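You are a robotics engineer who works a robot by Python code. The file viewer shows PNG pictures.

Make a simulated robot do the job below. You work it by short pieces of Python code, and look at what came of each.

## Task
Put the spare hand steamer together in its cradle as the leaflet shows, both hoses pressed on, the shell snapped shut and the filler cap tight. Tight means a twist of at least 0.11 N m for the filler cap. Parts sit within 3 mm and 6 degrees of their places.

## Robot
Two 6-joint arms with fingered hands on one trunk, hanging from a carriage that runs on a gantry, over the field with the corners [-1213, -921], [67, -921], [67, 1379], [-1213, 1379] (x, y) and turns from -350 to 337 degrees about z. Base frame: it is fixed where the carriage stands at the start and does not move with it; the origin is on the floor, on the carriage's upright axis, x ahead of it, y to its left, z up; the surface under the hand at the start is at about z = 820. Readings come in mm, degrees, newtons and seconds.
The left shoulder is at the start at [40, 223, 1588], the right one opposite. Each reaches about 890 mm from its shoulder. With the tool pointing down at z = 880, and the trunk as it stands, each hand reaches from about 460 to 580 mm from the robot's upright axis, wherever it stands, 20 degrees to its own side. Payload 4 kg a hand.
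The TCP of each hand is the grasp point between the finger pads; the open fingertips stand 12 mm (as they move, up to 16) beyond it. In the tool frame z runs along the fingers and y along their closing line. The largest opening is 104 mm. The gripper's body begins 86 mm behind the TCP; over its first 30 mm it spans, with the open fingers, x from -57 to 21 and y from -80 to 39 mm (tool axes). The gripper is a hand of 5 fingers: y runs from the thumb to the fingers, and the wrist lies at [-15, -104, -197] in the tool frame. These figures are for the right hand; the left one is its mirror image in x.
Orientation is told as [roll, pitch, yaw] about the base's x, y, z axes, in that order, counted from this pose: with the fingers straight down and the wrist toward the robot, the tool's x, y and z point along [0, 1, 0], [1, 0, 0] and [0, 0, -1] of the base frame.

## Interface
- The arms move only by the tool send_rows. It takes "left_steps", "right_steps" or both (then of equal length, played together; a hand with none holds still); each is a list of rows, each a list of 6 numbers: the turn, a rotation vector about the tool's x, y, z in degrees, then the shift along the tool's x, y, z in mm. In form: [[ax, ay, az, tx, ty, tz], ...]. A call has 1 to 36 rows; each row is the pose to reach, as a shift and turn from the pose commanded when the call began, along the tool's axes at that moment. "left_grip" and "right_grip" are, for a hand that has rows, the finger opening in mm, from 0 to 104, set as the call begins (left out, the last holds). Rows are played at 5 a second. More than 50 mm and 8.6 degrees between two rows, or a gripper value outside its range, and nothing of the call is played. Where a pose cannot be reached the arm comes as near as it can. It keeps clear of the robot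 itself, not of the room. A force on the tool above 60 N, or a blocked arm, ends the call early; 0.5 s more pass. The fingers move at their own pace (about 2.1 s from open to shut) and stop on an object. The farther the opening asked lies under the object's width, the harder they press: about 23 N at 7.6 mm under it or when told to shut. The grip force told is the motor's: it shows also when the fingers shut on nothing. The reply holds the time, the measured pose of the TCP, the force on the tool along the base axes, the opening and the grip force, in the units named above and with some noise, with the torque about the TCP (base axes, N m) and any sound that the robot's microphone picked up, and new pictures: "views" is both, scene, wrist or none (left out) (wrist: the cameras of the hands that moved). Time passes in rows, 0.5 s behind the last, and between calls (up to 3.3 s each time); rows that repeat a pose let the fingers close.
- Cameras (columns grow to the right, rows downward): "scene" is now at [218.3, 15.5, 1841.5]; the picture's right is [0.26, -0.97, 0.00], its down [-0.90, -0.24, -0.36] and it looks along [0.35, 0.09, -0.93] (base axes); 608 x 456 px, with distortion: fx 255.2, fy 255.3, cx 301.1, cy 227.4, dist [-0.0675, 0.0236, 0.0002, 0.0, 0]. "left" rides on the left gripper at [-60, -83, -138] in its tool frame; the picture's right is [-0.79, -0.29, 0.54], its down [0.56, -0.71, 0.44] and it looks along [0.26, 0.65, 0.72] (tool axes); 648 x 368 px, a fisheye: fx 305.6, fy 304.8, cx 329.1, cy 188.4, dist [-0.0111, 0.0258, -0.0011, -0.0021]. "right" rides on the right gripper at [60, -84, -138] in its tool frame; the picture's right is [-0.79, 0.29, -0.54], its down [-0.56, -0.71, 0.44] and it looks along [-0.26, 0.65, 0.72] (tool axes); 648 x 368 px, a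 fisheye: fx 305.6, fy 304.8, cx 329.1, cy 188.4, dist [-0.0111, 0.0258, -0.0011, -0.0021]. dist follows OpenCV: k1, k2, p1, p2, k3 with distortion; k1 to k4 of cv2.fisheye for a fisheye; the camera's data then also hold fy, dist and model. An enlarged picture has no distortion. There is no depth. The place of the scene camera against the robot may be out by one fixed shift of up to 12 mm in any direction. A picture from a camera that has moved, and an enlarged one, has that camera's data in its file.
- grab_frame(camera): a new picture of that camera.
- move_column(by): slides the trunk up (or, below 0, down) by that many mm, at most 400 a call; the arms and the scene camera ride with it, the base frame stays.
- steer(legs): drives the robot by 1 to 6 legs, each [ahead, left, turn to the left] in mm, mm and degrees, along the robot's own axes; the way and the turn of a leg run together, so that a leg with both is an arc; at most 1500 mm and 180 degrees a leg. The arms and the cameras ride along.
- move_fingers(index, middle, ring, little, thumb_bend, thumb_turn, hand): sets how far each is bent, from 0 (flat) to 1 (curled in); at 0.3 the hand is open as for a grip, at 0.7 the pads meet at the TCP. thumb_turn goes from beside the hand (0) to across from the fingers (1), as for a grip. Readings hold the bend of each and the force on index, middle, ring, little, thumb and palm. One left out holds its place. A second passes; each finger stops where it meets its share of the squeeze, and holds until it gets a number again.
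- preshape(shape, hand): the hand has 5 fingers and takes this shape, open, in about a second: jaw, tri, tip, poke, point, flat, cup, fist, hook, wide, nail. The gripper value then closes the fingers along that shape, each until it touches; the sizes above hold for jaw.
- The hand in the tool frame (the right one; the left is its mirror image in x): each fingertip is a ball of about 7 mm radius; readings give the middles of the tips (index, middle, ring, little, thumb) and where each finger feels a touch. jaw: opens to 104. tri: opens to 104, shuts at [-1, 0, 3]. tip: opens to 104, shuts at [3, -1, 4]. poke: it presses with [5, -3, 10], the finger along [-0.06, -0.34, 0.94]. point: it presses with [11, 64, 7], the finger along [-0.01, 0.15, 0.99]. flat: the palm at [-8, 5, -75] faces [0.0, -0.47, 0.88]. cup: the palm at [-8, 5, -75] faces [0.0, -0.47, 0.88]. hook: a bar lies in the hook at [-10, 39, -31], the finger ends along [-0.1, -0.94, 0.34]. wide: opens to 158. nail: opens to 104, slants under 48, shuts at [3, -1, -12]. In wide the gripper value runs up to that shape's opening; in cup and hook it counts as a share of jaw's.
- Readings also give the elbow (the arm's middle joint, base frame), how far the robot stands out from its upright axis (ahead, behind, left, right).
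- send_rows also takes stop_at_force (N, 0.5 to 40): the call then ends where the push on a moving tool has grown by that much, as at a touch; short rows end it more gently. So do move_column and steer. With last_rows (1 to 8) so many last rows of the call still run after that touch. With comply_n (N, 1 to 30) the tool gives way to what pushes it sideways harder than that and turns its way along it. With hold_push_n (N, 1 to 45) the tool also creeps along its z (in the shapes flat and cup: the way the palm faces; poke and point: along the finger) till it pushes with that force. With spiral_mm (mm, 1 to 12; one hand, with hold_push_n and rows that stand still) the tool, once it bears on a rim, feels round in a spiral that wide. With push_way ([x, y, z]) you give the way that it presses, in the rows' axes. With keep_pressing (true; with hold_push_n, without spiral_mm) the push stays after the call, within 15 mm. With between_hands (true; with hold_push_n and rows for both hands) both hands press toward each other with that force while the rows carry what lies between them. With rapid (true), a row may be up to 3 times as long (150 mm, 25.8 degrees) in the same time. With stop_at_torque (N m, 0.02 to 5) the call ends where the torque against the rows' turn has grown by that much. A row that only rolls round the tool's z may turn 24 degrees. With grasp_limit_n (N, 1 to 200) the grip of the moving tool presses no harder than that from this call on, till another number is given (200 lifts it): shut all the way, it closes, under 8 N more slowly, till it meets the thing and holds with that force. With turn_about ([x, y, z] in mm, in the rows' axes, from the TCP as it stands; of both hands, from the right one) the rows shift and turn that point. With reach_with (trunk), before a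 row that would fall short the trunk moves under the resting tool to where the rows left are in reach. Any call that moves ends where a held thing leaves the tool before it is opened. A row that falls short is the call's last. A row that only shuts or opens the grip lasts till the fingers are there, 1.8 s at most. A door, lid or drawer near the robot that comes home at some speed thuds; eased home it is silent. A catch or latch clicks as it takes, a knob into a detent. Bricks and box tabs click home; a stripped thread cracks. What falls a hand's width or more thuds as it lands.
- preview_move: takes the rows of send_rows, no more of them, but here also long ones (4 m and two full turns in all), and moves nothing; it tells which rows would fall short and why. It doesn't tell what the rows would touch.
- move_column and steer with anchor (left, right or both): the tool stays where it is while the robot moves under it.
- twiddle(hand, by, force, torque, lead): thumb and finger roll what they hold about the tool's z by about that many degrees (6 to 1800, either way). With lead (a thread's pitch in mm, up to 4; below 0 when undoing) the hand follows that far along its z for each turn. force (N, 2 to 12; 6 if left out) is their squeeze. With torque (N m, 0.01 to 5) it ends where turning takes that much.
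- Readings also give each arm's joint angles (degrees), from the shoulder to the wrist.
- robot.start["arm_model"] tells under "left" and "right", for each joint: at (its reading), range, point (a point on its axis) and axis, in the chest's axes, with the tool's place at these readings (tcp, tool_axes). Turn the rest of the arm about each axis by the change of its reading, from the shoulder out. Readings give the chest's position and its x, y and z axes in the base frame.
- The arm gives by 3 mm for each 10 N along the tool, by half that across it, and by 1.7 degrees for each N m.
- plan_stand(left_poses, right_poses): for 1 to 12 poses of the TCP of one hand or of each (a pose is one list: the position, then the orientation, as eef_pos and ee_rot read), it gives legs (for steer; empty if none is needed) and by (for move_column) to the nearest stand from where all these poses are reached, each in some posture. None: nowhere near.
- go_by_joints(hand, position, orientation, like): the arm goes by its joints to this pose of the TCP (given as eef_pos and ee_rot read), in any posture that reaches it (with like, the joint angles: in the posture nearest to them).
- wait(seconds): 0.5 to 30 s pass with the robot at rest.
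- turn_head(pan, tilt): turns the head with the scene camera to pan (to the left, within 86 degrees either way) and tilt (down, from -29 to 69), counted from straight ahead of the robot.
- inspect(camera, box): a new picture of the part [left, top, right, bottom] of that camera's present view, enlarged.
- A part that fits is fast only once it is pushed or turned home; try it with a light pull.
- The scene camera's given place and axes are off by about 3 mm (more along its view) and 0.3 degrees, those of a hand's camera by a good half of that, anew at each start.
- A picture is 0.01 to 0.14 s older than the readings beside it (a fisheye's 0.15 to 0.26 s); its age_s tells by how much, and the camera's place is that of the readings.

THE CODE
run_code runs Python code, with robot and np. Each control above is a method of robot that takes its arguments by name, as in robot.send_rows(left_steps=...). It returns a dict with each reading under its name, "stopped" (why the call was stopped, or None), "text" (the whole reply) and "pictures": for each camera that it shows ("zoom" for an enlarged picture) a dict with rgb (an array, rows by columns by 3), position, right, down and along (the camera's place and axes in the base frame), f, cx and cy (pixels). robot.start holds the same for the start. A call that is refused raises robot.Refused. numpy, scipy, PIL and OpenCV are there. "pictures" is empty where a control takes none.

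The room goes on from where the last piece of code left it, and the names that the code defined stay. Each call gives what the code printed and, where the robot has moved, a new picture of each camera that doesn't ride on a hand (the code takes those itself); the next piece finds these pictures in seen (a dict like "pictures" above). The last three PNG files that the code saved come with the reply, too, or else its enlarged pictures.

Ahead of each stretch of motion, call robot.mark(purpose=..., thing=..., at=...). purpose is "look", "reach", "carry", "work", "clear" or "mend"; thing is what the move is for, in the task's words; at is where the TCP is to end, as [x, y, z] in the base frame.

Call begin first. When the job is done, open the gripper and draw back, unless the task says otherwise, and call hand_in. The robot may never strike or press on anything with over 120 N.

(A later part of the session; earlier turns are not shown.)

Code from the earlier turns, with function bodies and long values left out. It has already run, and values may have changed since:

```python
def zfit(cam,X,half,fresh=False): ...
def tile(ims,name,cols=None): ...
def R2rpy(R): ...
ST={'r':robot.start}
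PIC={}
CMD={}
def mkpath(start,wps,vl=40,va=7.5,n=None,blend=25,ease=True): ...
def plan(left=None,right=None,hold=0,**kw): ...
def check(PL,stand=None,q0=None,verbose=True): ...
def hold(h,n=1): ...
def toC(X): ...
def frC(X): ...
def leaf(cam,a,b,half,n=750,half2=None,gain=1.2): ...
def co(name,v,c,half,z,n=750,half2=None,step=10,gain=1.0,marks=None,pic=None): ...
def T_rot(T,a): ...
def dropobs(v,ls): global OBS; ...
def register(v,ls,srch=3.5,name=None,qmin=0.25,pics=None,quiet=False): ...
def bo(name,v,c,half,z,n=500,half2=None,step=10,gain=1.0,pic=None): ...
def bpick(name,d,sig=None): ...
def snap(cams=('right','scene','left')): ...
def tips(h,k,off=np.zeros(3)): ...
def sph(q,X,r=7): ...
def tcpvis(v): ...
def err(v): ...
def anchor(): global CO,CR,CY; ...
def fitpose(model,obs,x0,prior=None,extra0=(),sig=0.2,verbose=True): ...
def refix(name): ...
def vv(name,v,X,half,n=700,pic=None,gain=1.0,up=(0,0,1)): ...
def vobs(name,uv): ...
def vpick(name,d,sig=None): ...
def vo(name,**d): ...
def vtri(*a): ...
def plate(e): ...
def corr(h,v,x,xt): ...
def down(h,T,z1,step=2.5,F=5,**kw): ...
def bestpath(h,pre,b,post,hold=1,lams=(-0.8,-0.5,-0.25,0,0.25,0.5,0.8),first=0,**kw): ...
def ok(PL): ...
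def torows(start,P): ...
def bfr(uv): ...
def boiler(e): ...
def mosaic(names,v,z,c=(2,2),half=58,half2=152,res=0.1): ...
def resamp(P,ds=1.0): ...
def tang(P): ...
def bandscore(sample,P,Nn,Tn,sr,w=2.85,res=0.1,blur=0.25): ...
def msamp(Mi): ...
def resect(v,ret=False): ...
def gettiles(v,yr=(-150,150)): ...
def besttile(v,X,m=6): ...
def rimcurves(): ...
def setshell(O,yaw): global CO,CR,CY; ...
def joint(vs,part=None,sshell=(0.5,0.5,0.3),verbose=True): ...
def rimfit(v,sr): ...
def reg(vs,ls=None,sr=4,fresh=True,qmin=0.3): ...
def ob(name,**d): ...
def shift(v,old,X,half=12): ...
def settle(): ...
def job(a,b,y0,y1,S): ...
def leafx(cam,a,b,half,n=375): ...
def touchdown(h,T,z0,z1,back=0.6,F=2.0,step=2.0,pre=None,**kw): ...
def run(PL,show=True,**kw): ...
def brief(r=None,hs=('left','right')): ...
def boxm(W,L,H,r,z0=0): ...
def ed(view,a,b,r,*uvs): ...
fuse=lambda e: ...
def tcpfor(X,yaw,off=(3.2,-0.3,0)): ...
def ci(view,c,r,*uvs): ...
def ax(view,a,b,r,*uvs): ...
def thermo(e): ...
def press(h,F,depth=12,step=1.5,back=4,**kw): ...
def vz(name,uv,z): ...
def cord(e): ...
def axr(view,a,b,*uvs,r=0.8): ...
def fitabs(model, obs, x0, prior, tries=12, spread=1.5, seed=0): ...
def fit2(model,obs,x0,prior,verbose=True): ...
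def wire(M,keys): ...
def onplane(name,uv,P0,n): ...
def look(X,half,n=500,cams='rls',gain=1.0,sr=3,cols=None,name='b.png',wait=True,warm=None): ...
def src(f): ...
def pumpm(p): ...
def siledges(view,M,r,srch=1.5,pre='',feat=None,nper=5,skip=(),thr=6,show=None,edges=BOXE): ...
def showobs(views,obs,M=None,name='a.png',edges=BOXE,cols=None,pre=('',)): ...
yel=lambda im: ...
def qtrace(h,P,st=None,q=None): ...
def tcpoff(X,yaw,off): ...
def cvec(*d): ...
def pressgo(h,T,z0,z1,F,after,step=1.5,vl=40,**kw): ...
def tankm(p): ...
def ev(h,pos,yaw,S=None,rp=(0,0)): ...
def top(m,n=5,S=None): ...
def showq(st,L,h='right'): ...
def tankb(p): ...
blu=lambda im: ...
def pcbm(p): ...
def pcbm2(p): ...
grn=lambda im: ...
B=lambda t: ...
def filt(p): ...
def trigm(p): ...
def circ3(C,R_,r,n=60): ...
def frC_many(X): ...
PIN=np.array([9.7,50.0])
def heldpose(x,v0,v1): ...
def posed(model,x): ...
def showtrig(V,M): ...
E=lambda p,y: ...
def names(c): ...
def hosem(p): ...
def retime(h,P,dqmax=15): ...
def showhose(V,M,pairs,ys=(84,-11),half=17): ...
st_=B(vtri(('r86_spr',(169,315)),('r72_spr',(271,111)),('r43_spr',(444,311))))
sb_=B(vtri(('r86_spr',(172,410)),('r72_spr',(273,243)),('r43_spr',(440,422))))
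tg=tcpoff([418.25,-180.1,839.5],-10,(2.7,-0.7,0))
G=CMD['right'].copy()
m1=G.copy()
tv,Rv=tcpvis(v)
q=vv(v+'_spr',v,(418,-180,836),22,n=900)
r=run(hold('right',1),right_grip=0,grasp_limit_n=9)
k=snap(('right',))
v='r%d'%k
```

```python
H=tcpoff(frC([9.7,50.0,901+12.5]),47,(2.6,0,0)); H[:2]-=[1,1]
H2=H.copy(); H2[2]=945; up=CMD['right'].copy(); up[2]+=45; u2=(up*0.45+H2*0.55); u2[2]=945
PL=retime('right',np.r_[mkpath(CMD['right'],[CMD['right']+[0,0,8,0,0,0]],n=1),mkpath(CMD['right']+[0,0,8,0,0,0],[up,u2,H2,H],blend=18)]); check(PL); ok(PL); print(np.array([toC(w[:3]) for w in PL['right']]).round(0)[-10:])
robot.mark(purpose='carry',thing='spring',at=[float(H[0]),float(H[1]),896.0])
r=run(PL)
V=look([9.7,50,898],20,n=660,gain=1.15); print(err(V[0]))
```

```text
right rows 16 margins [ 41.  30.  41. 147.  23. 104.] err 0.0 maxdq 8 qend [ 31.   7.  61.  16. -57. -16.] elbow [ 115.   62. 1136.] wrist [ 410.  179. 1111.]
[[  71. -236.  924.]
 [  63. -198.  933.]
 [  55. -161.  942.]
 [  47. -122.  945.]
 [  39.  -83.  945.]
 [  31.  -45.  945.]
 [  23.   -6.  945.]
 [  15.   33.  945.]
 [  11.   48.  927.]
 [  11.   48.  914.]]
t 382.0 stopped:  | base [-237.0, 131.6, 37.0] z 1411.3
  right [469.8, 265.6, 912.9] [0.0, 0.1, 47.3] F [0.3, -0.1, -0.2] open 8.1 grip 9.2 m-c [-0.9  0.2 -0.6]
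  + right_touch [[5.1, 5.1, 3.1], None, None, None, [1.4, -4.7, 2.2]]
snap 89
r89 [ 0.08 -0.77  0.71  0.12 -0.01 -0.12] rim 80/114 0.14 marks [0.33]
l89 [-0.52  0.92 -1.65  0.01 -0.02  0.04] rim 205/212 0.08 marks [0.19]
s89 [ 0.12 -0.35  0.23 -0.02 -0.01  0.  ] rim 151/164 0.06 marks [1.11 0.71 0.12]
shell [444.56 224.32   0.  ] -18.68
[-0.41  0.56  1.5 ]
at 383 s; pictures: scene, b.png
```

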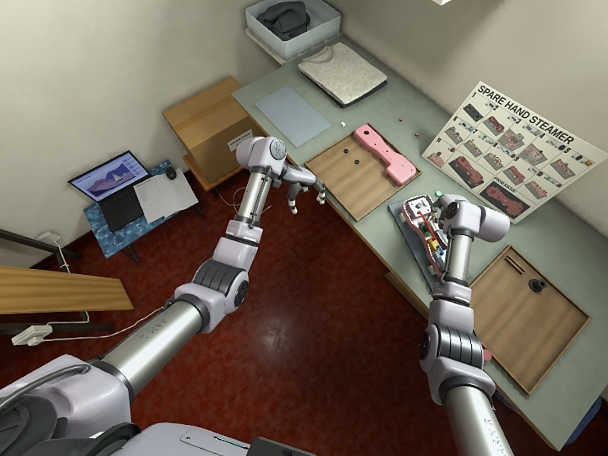

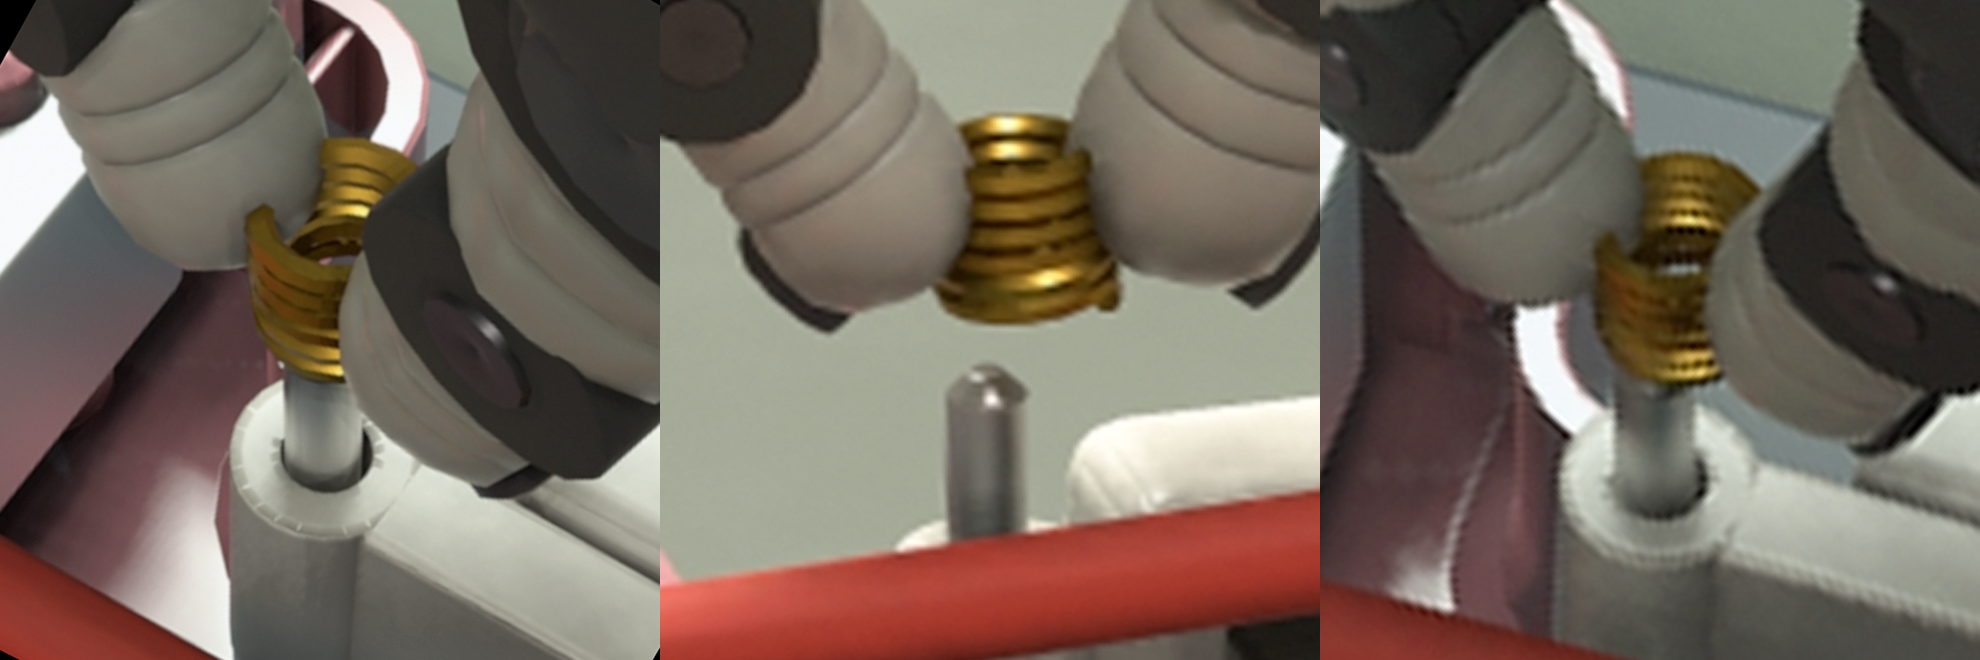

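```python
sb=vtri(('l89v',(367,297)),('s89v',(368,306))); pt=vz('l89v',(326,367),894.2); print(sb,pt,vz('s89v',(334,478),881.6),vtri(('l89v',(326,367)),('s89v',(334,360))))
d_=np.r_[PIN,0]-np.r_[sb[0][:2],0]; print(d_)
T=CMD['right'].copy(); T[:3]+=cvec(*d_); z0=T[2]; zseat=z0-(sb[0][2]-881.7)
r=touchdown('right',T,z0-1,zseat+1.5,back=0.3,F=2,step=2); print(r['stopped'],CMD['right'][2]-zseat)
V=look([9.7,50,888],20,n=660,gain=1.15)
```

```text
(array([ 10.66,  47.64, 899.63]), array([0.39, 0.39])) [ 12.24  49.41 894.2 ] [ 10.24  49.88 881.6 ] (array([  9.76,  49.92, 895.24]), array([0.33, 0.33]))
[-0.96  2.36  0.  ]
t 384.5 stopped:  | base [-236.9, 131.6, 37.0] z 1411.3
  right [471.0, 266.5, 897.9] [0.0, 0.1, 47.4] F [0.5, -0.9, -0.1] open 8.0 grip 9.1 m-c [ 0.5 -1.5 -0.9]
  + right_touch [[5.6, 4.4, 3.0], None, None, None, [2.1, -4.8, 2.2]]
None 3.2299999999999045
snap 90
r90 [ 1.11 -0.22 -0.5  -0.07  0.03  0.14] rim 118/137 0.07 marks [1.01 0.01]
l90 [-0.7   1.05 -1.34  0.01  0.01  0.03] rim 206/212 0.11 marks [0.42 0.16]
s90 [-0.04 -0.23  0.19 -0.01 -0.01 -0.05] rim 138/157 0.10 marks [0.15]
shell [444.36 224.16   0.  ] -18.72
at 385 s; pictures: scene, b.png
```

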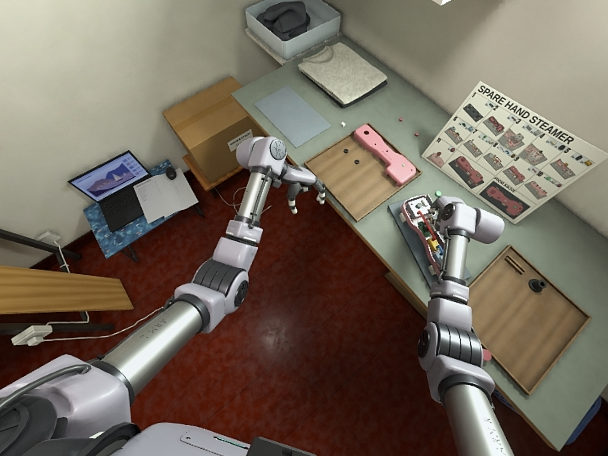

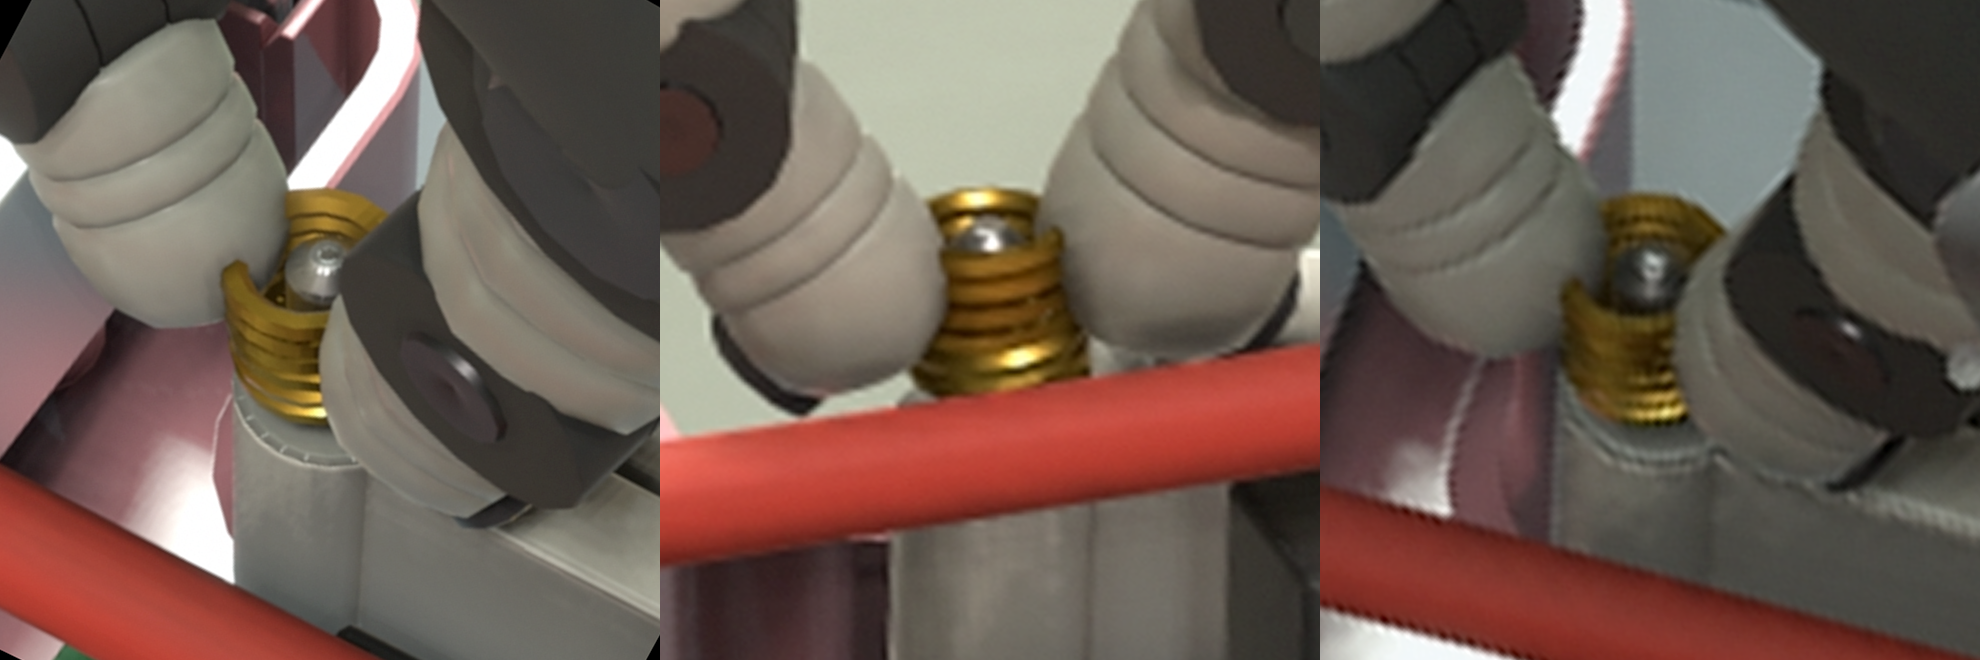

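```python
up=CMD['right'].copy(); up[2]+=95
robot.mark(purpose='clear',thing='spring',at=[float(v) for v in up[:3]])
r=run(hold('right',1),right_grip=21,grasp_limit_n=200)
r=run(plan(right=[up],vl=28))
V=look([0,30,880],60,n=660,gain=1.15)
s=V[2]; l=V[1]
tile([vv(s+'_up',s,(575,585,845),165,n=1000),vv(l+'_up',l,(575,585,845),165,n=1000)],'a.png')
```

```text
t 386.5 stopped:  | base [-237.0, 131.6, 37.0] z 1411.3
  right [470.9, 266.6, 897.9] [0.0, 0.1, 47.4] F [-0.1, -0.1, -0.4] open 21.6 grip 0.1 m-c [ 0.4 -1.4 -0.9]
  + right_mean force [0.3, 0.01, 0.24]
t 388.1 stopped:  | base [-237.0, 131.6, 37.0] z 1411.3
  right [468.7, 267.7, 993.0] [-0.1, 0.0, 47.4] F [0.3, 0.1, -0.5] open 21.8 grip 0.0 m-c [-1.8 -0.3 -0.8]
snap 91
r91 [ 1.23 -0.83 -1.84 -0.08  0.08  0.18] rim 144/148 0.07 marks [0.11]
l91 [-0.96  1.29 -1.41  0.02 -0.01  0.  ] rim 203/208 0.07 marks []
s91 [ 0.01 -0.17  0.07 -0.01 -0.01 -0.05] rim 170/186 0.08 marks [0.15]
shell [444.16 224.17   0.  ] -18.73
at 389 s; pictures: scene, b.png, a.png
```

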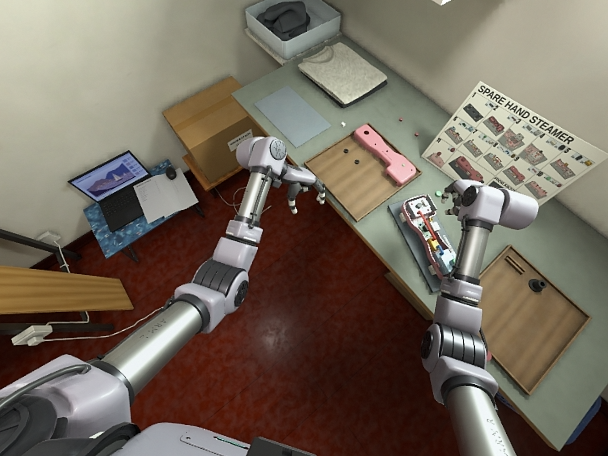

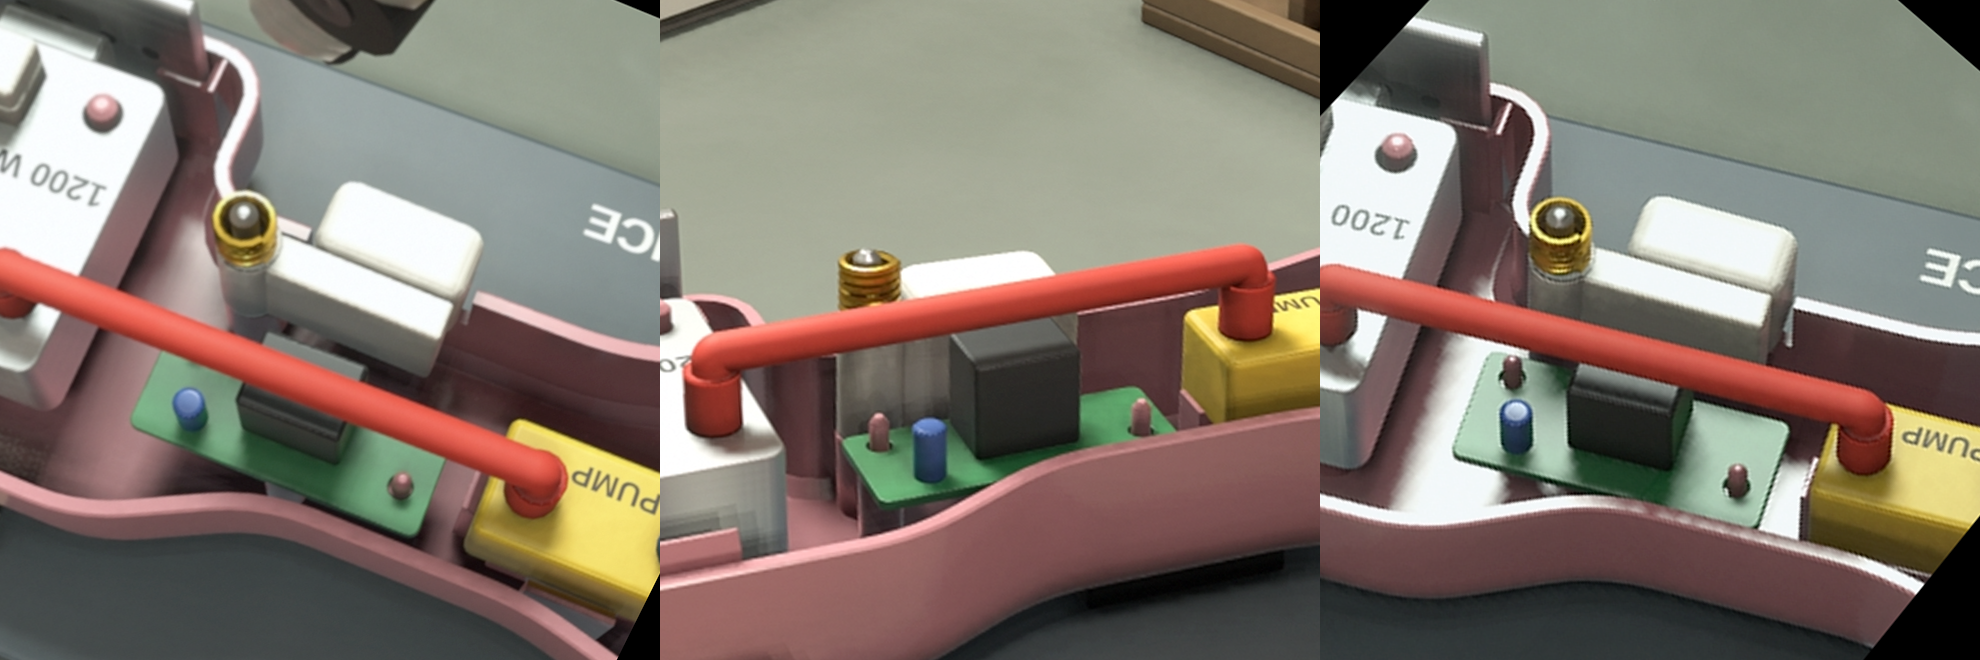

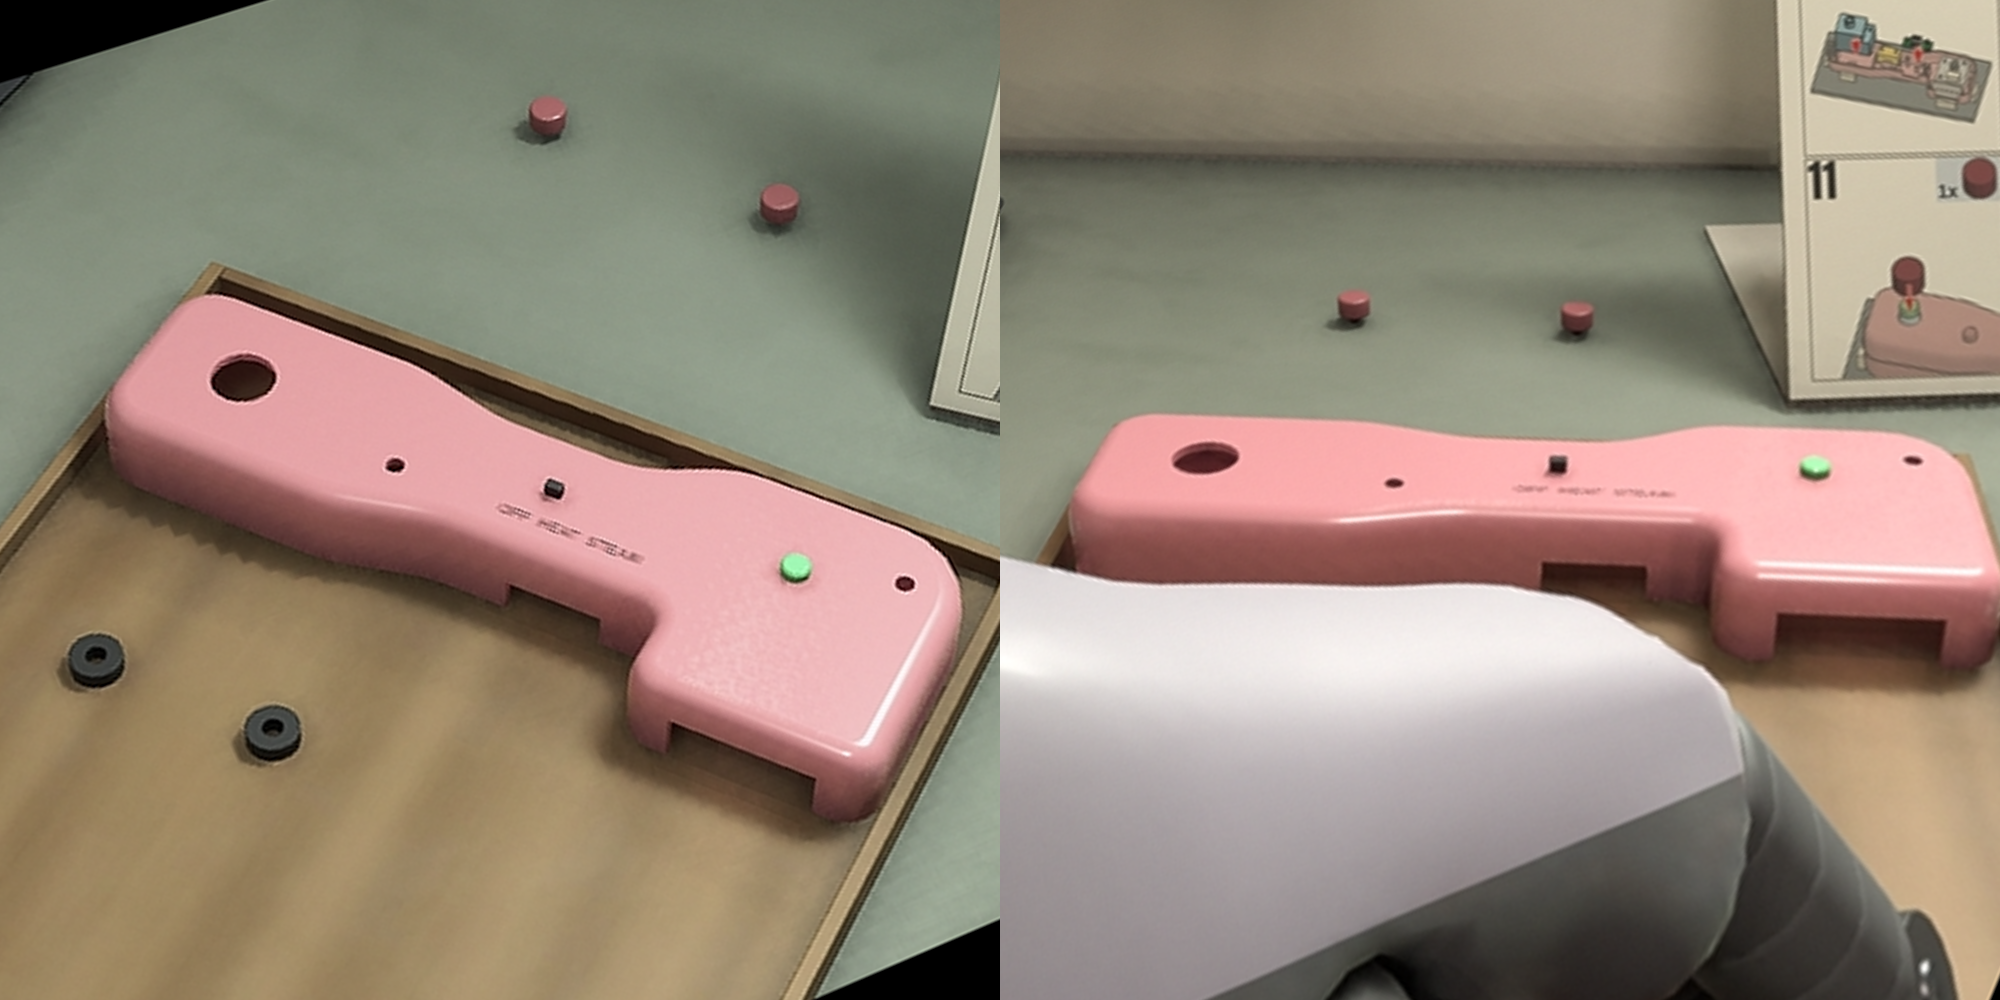

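```python
tile([co('r91_t','r91',(12,30),32,881.3,n=950,pic=zfit('right',frC([12,30,881]),38),gain=0.8),co('s91_t','s91',(12,30),32,881.3,n=950,pic=zfit('scene',frC([12,30,881]),38),gain=0.8)],'a.png')
ims=[leaf('scene',a,b,hh,n=660,gain=1.3) for a,b,hh in((0.70,0.56,48),(0.89,0.56,48),(0.11,0.85,50),(0.42,0.85,85),(0.8,0.85,85),(0.89,0.45,25))]
tile(ims,'b.png',3)
```

```text
at 389 s; pictures: a.png, b.png
```

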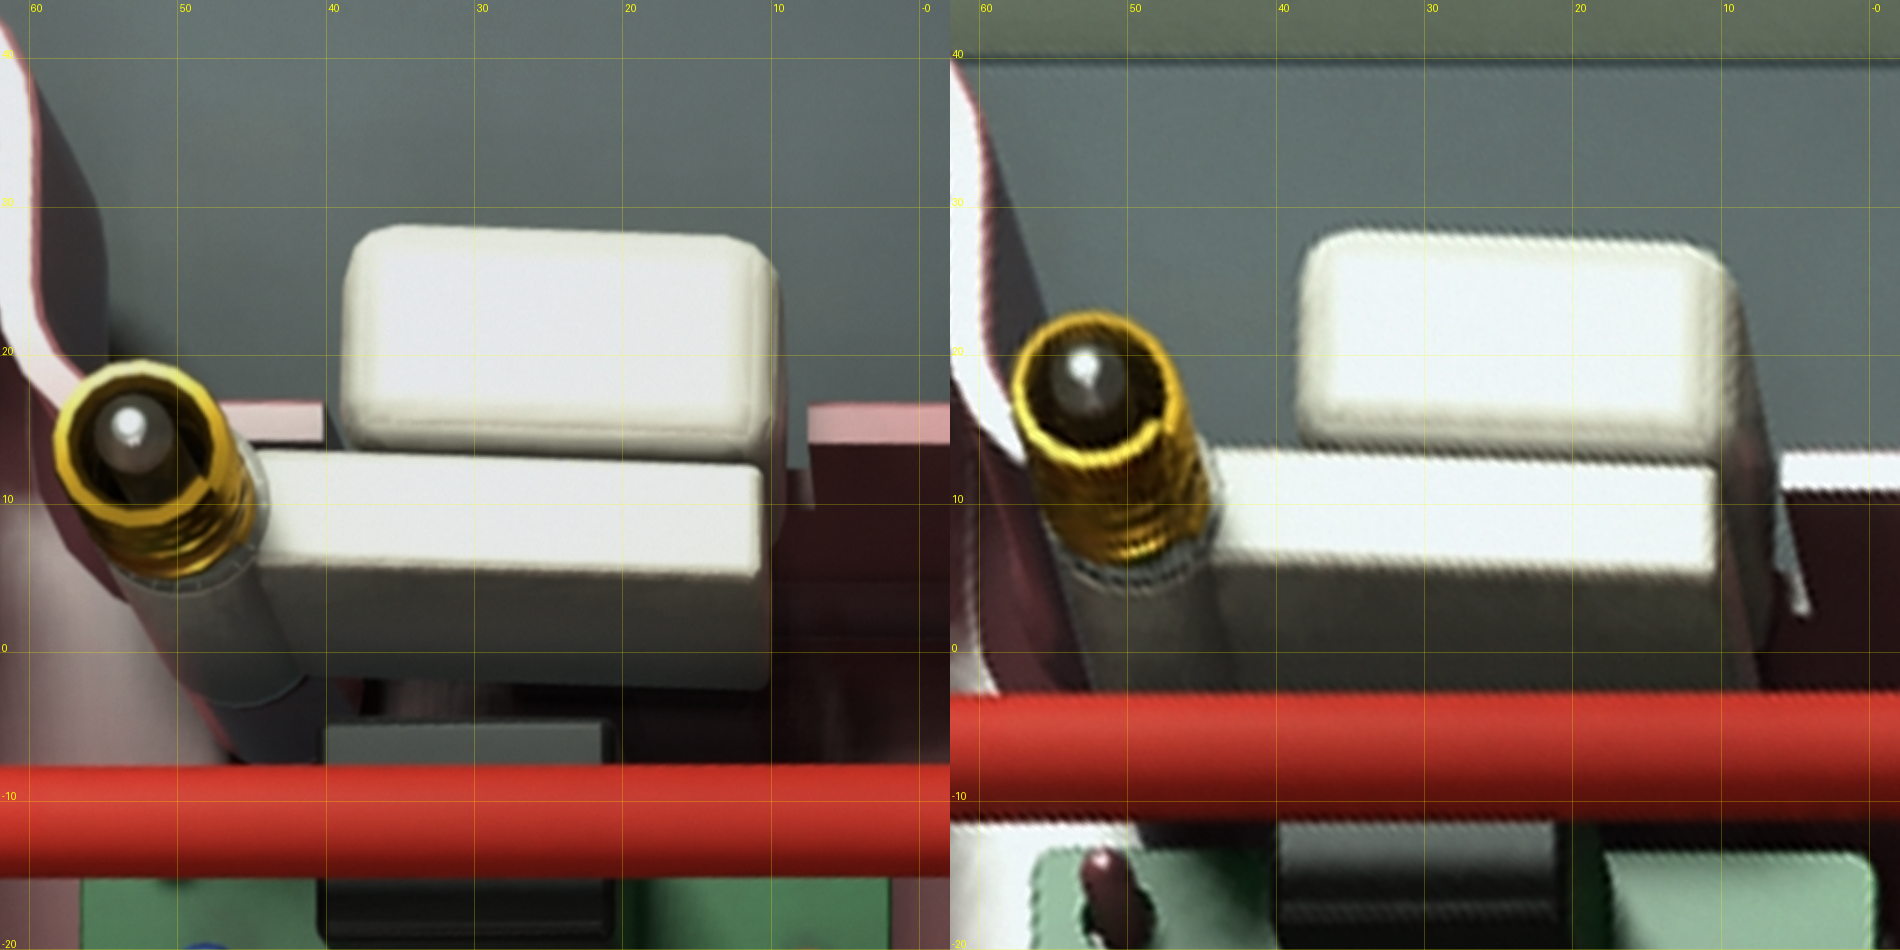

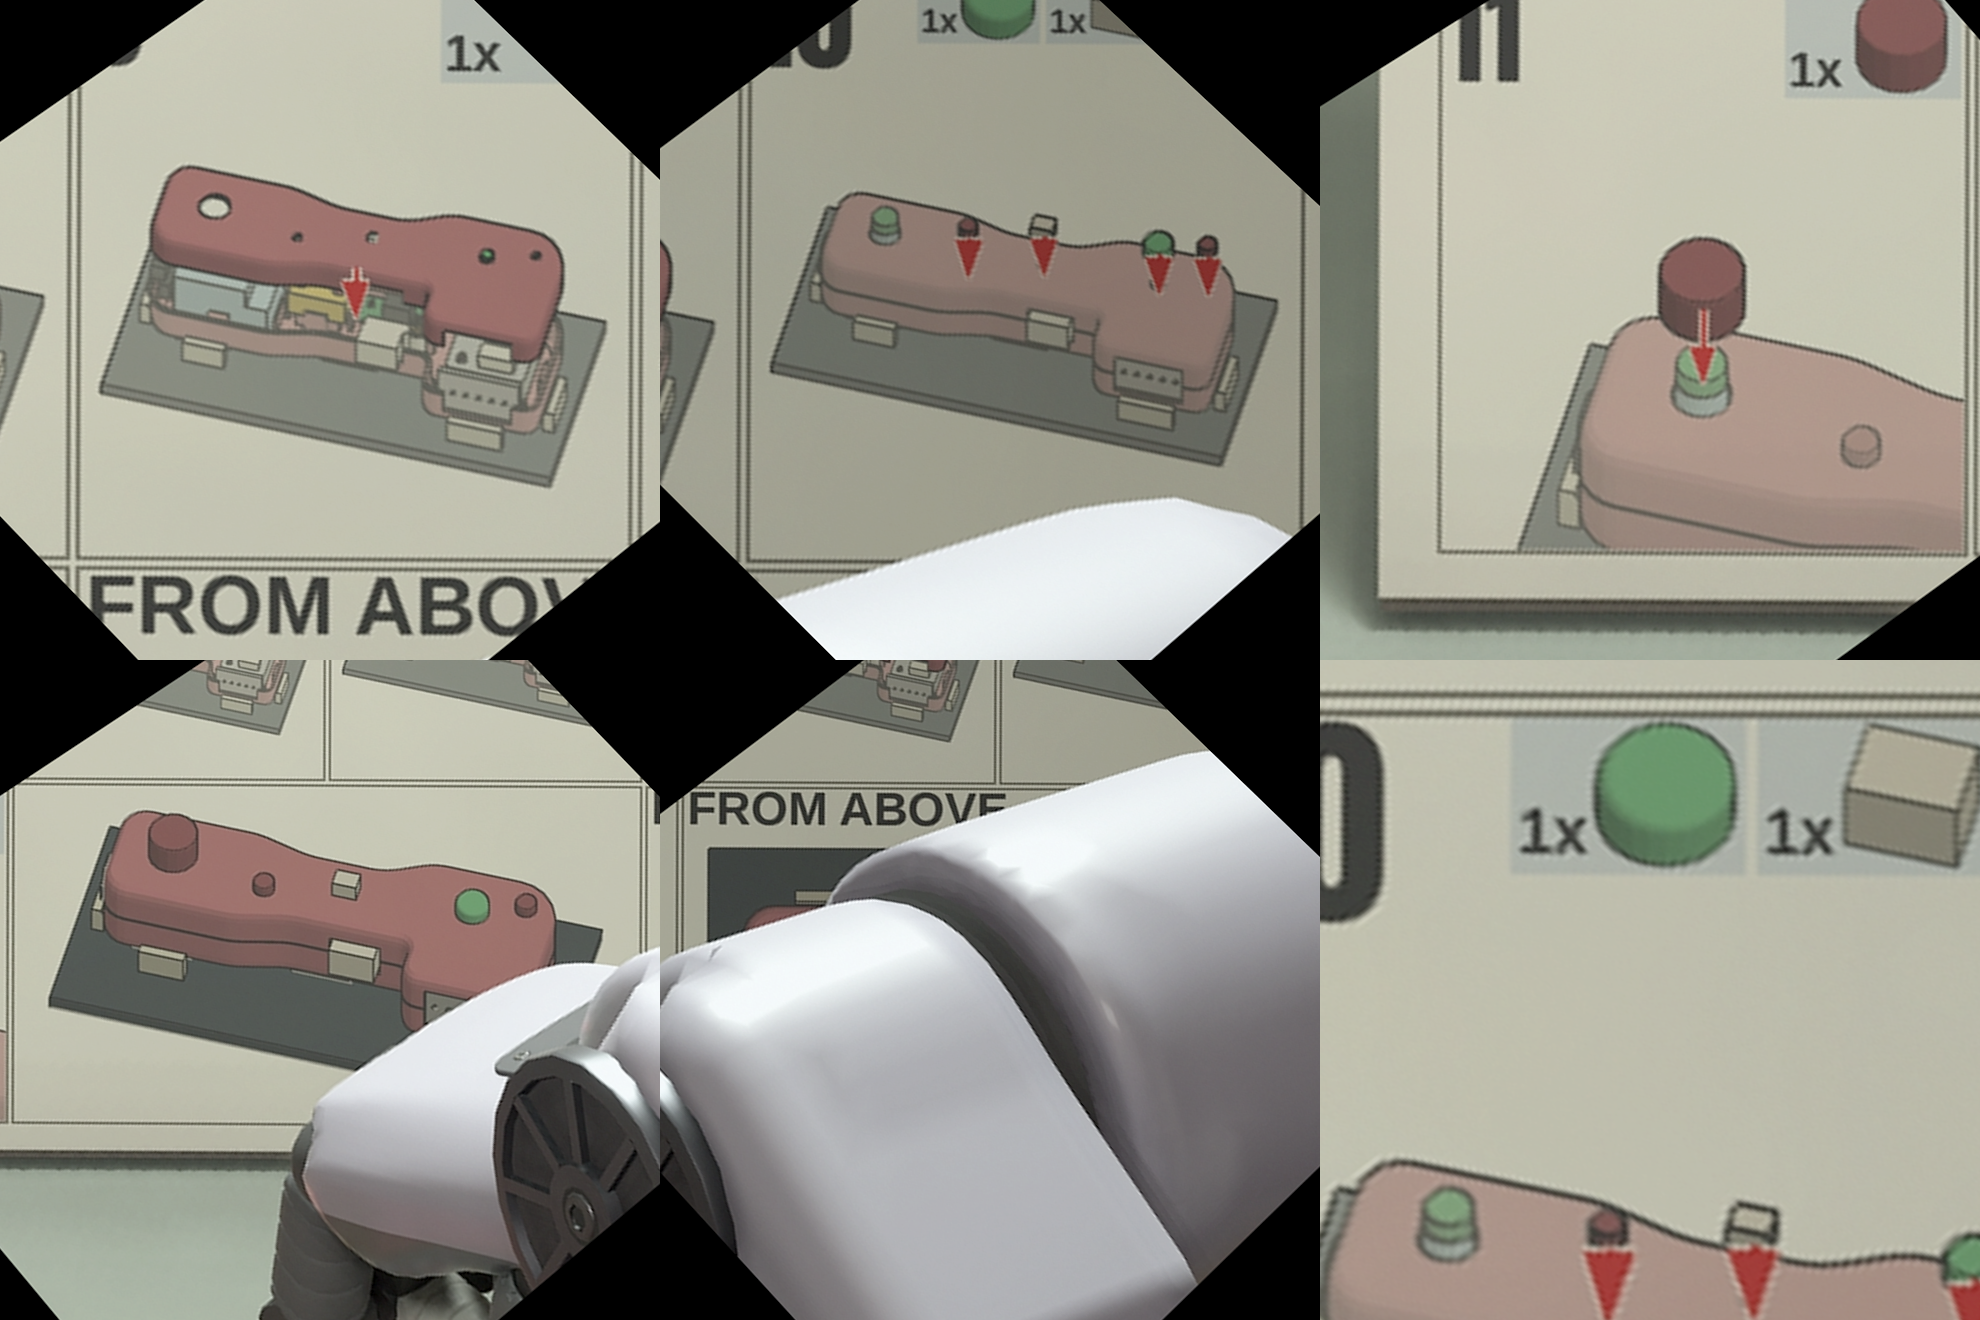

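```python
F0={}
uv_s={'big':(243,378),'h1':(395,465),'stem':(553,485),'peg':(796,565),'h2':(905,583)}; uv_l={'big':(205,458),'h1':(394,483),'stem':(557,458),'peg':(815,463),'h2':(913,461)}
for n in uv_s: t_=B(vtri(('s91_up',uv_s[n]),('l91_up',uv_l[n]))); F0[n]=t_[0]; print(n,t_)
ims=[]
for n in F0: ims.append(vv('s91u'+n,'s91',F0[n],16,n=390))
for n in F0: ims.append(vv('l91u'+n,'l91',F0[n],16,n=390))
for n in F0: ims.append(vv('s9u'+n,'s9',F0[n],16,n=390,pic=PIC['s9_upper']))
for n in F0: ims.append(vv('r9u'+n,'r9',F0[n],16,n=390,pic=PIC['r9_upper']))
tile(ims,'a.png',5)
tile([vv('s91_p1','s91',(765,570,828),14,n=480),vv('l91_p1','l91',(765,570,828),14,n=480),vv('l91_kn','l91',(552,797,828),16,n=480),vv('s91_kn','s91',(552,797,828),16,n=480),vv('s91_gc','s91',(615,322,828),18,n=480),vv('l91_gc','l91',(615,322,828),18,n=480),vv('r91_gc','r91',(615,322,828),18,n=480),vv('l91_p2','l91',(768,662,828),14,n=480)],'b.png',4)
```

```text
big (array([578.9, 682.8, 855.3]), array([0.26, 0.26]))
h1 (array([565.5, 618.6, 855.5]), array([0.05, 0.05]))
stem (array([575.8, 566.2, 860.7]), array([0.13, 0.13]))
peg (array([579.2, 482.4, 859.5]), array([0.16, 0.16]))
h2 (array([590.2, 449. , 855.5]), array([0.16, 0.16]))
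at 389 s; pictures: a.png, b.png
```

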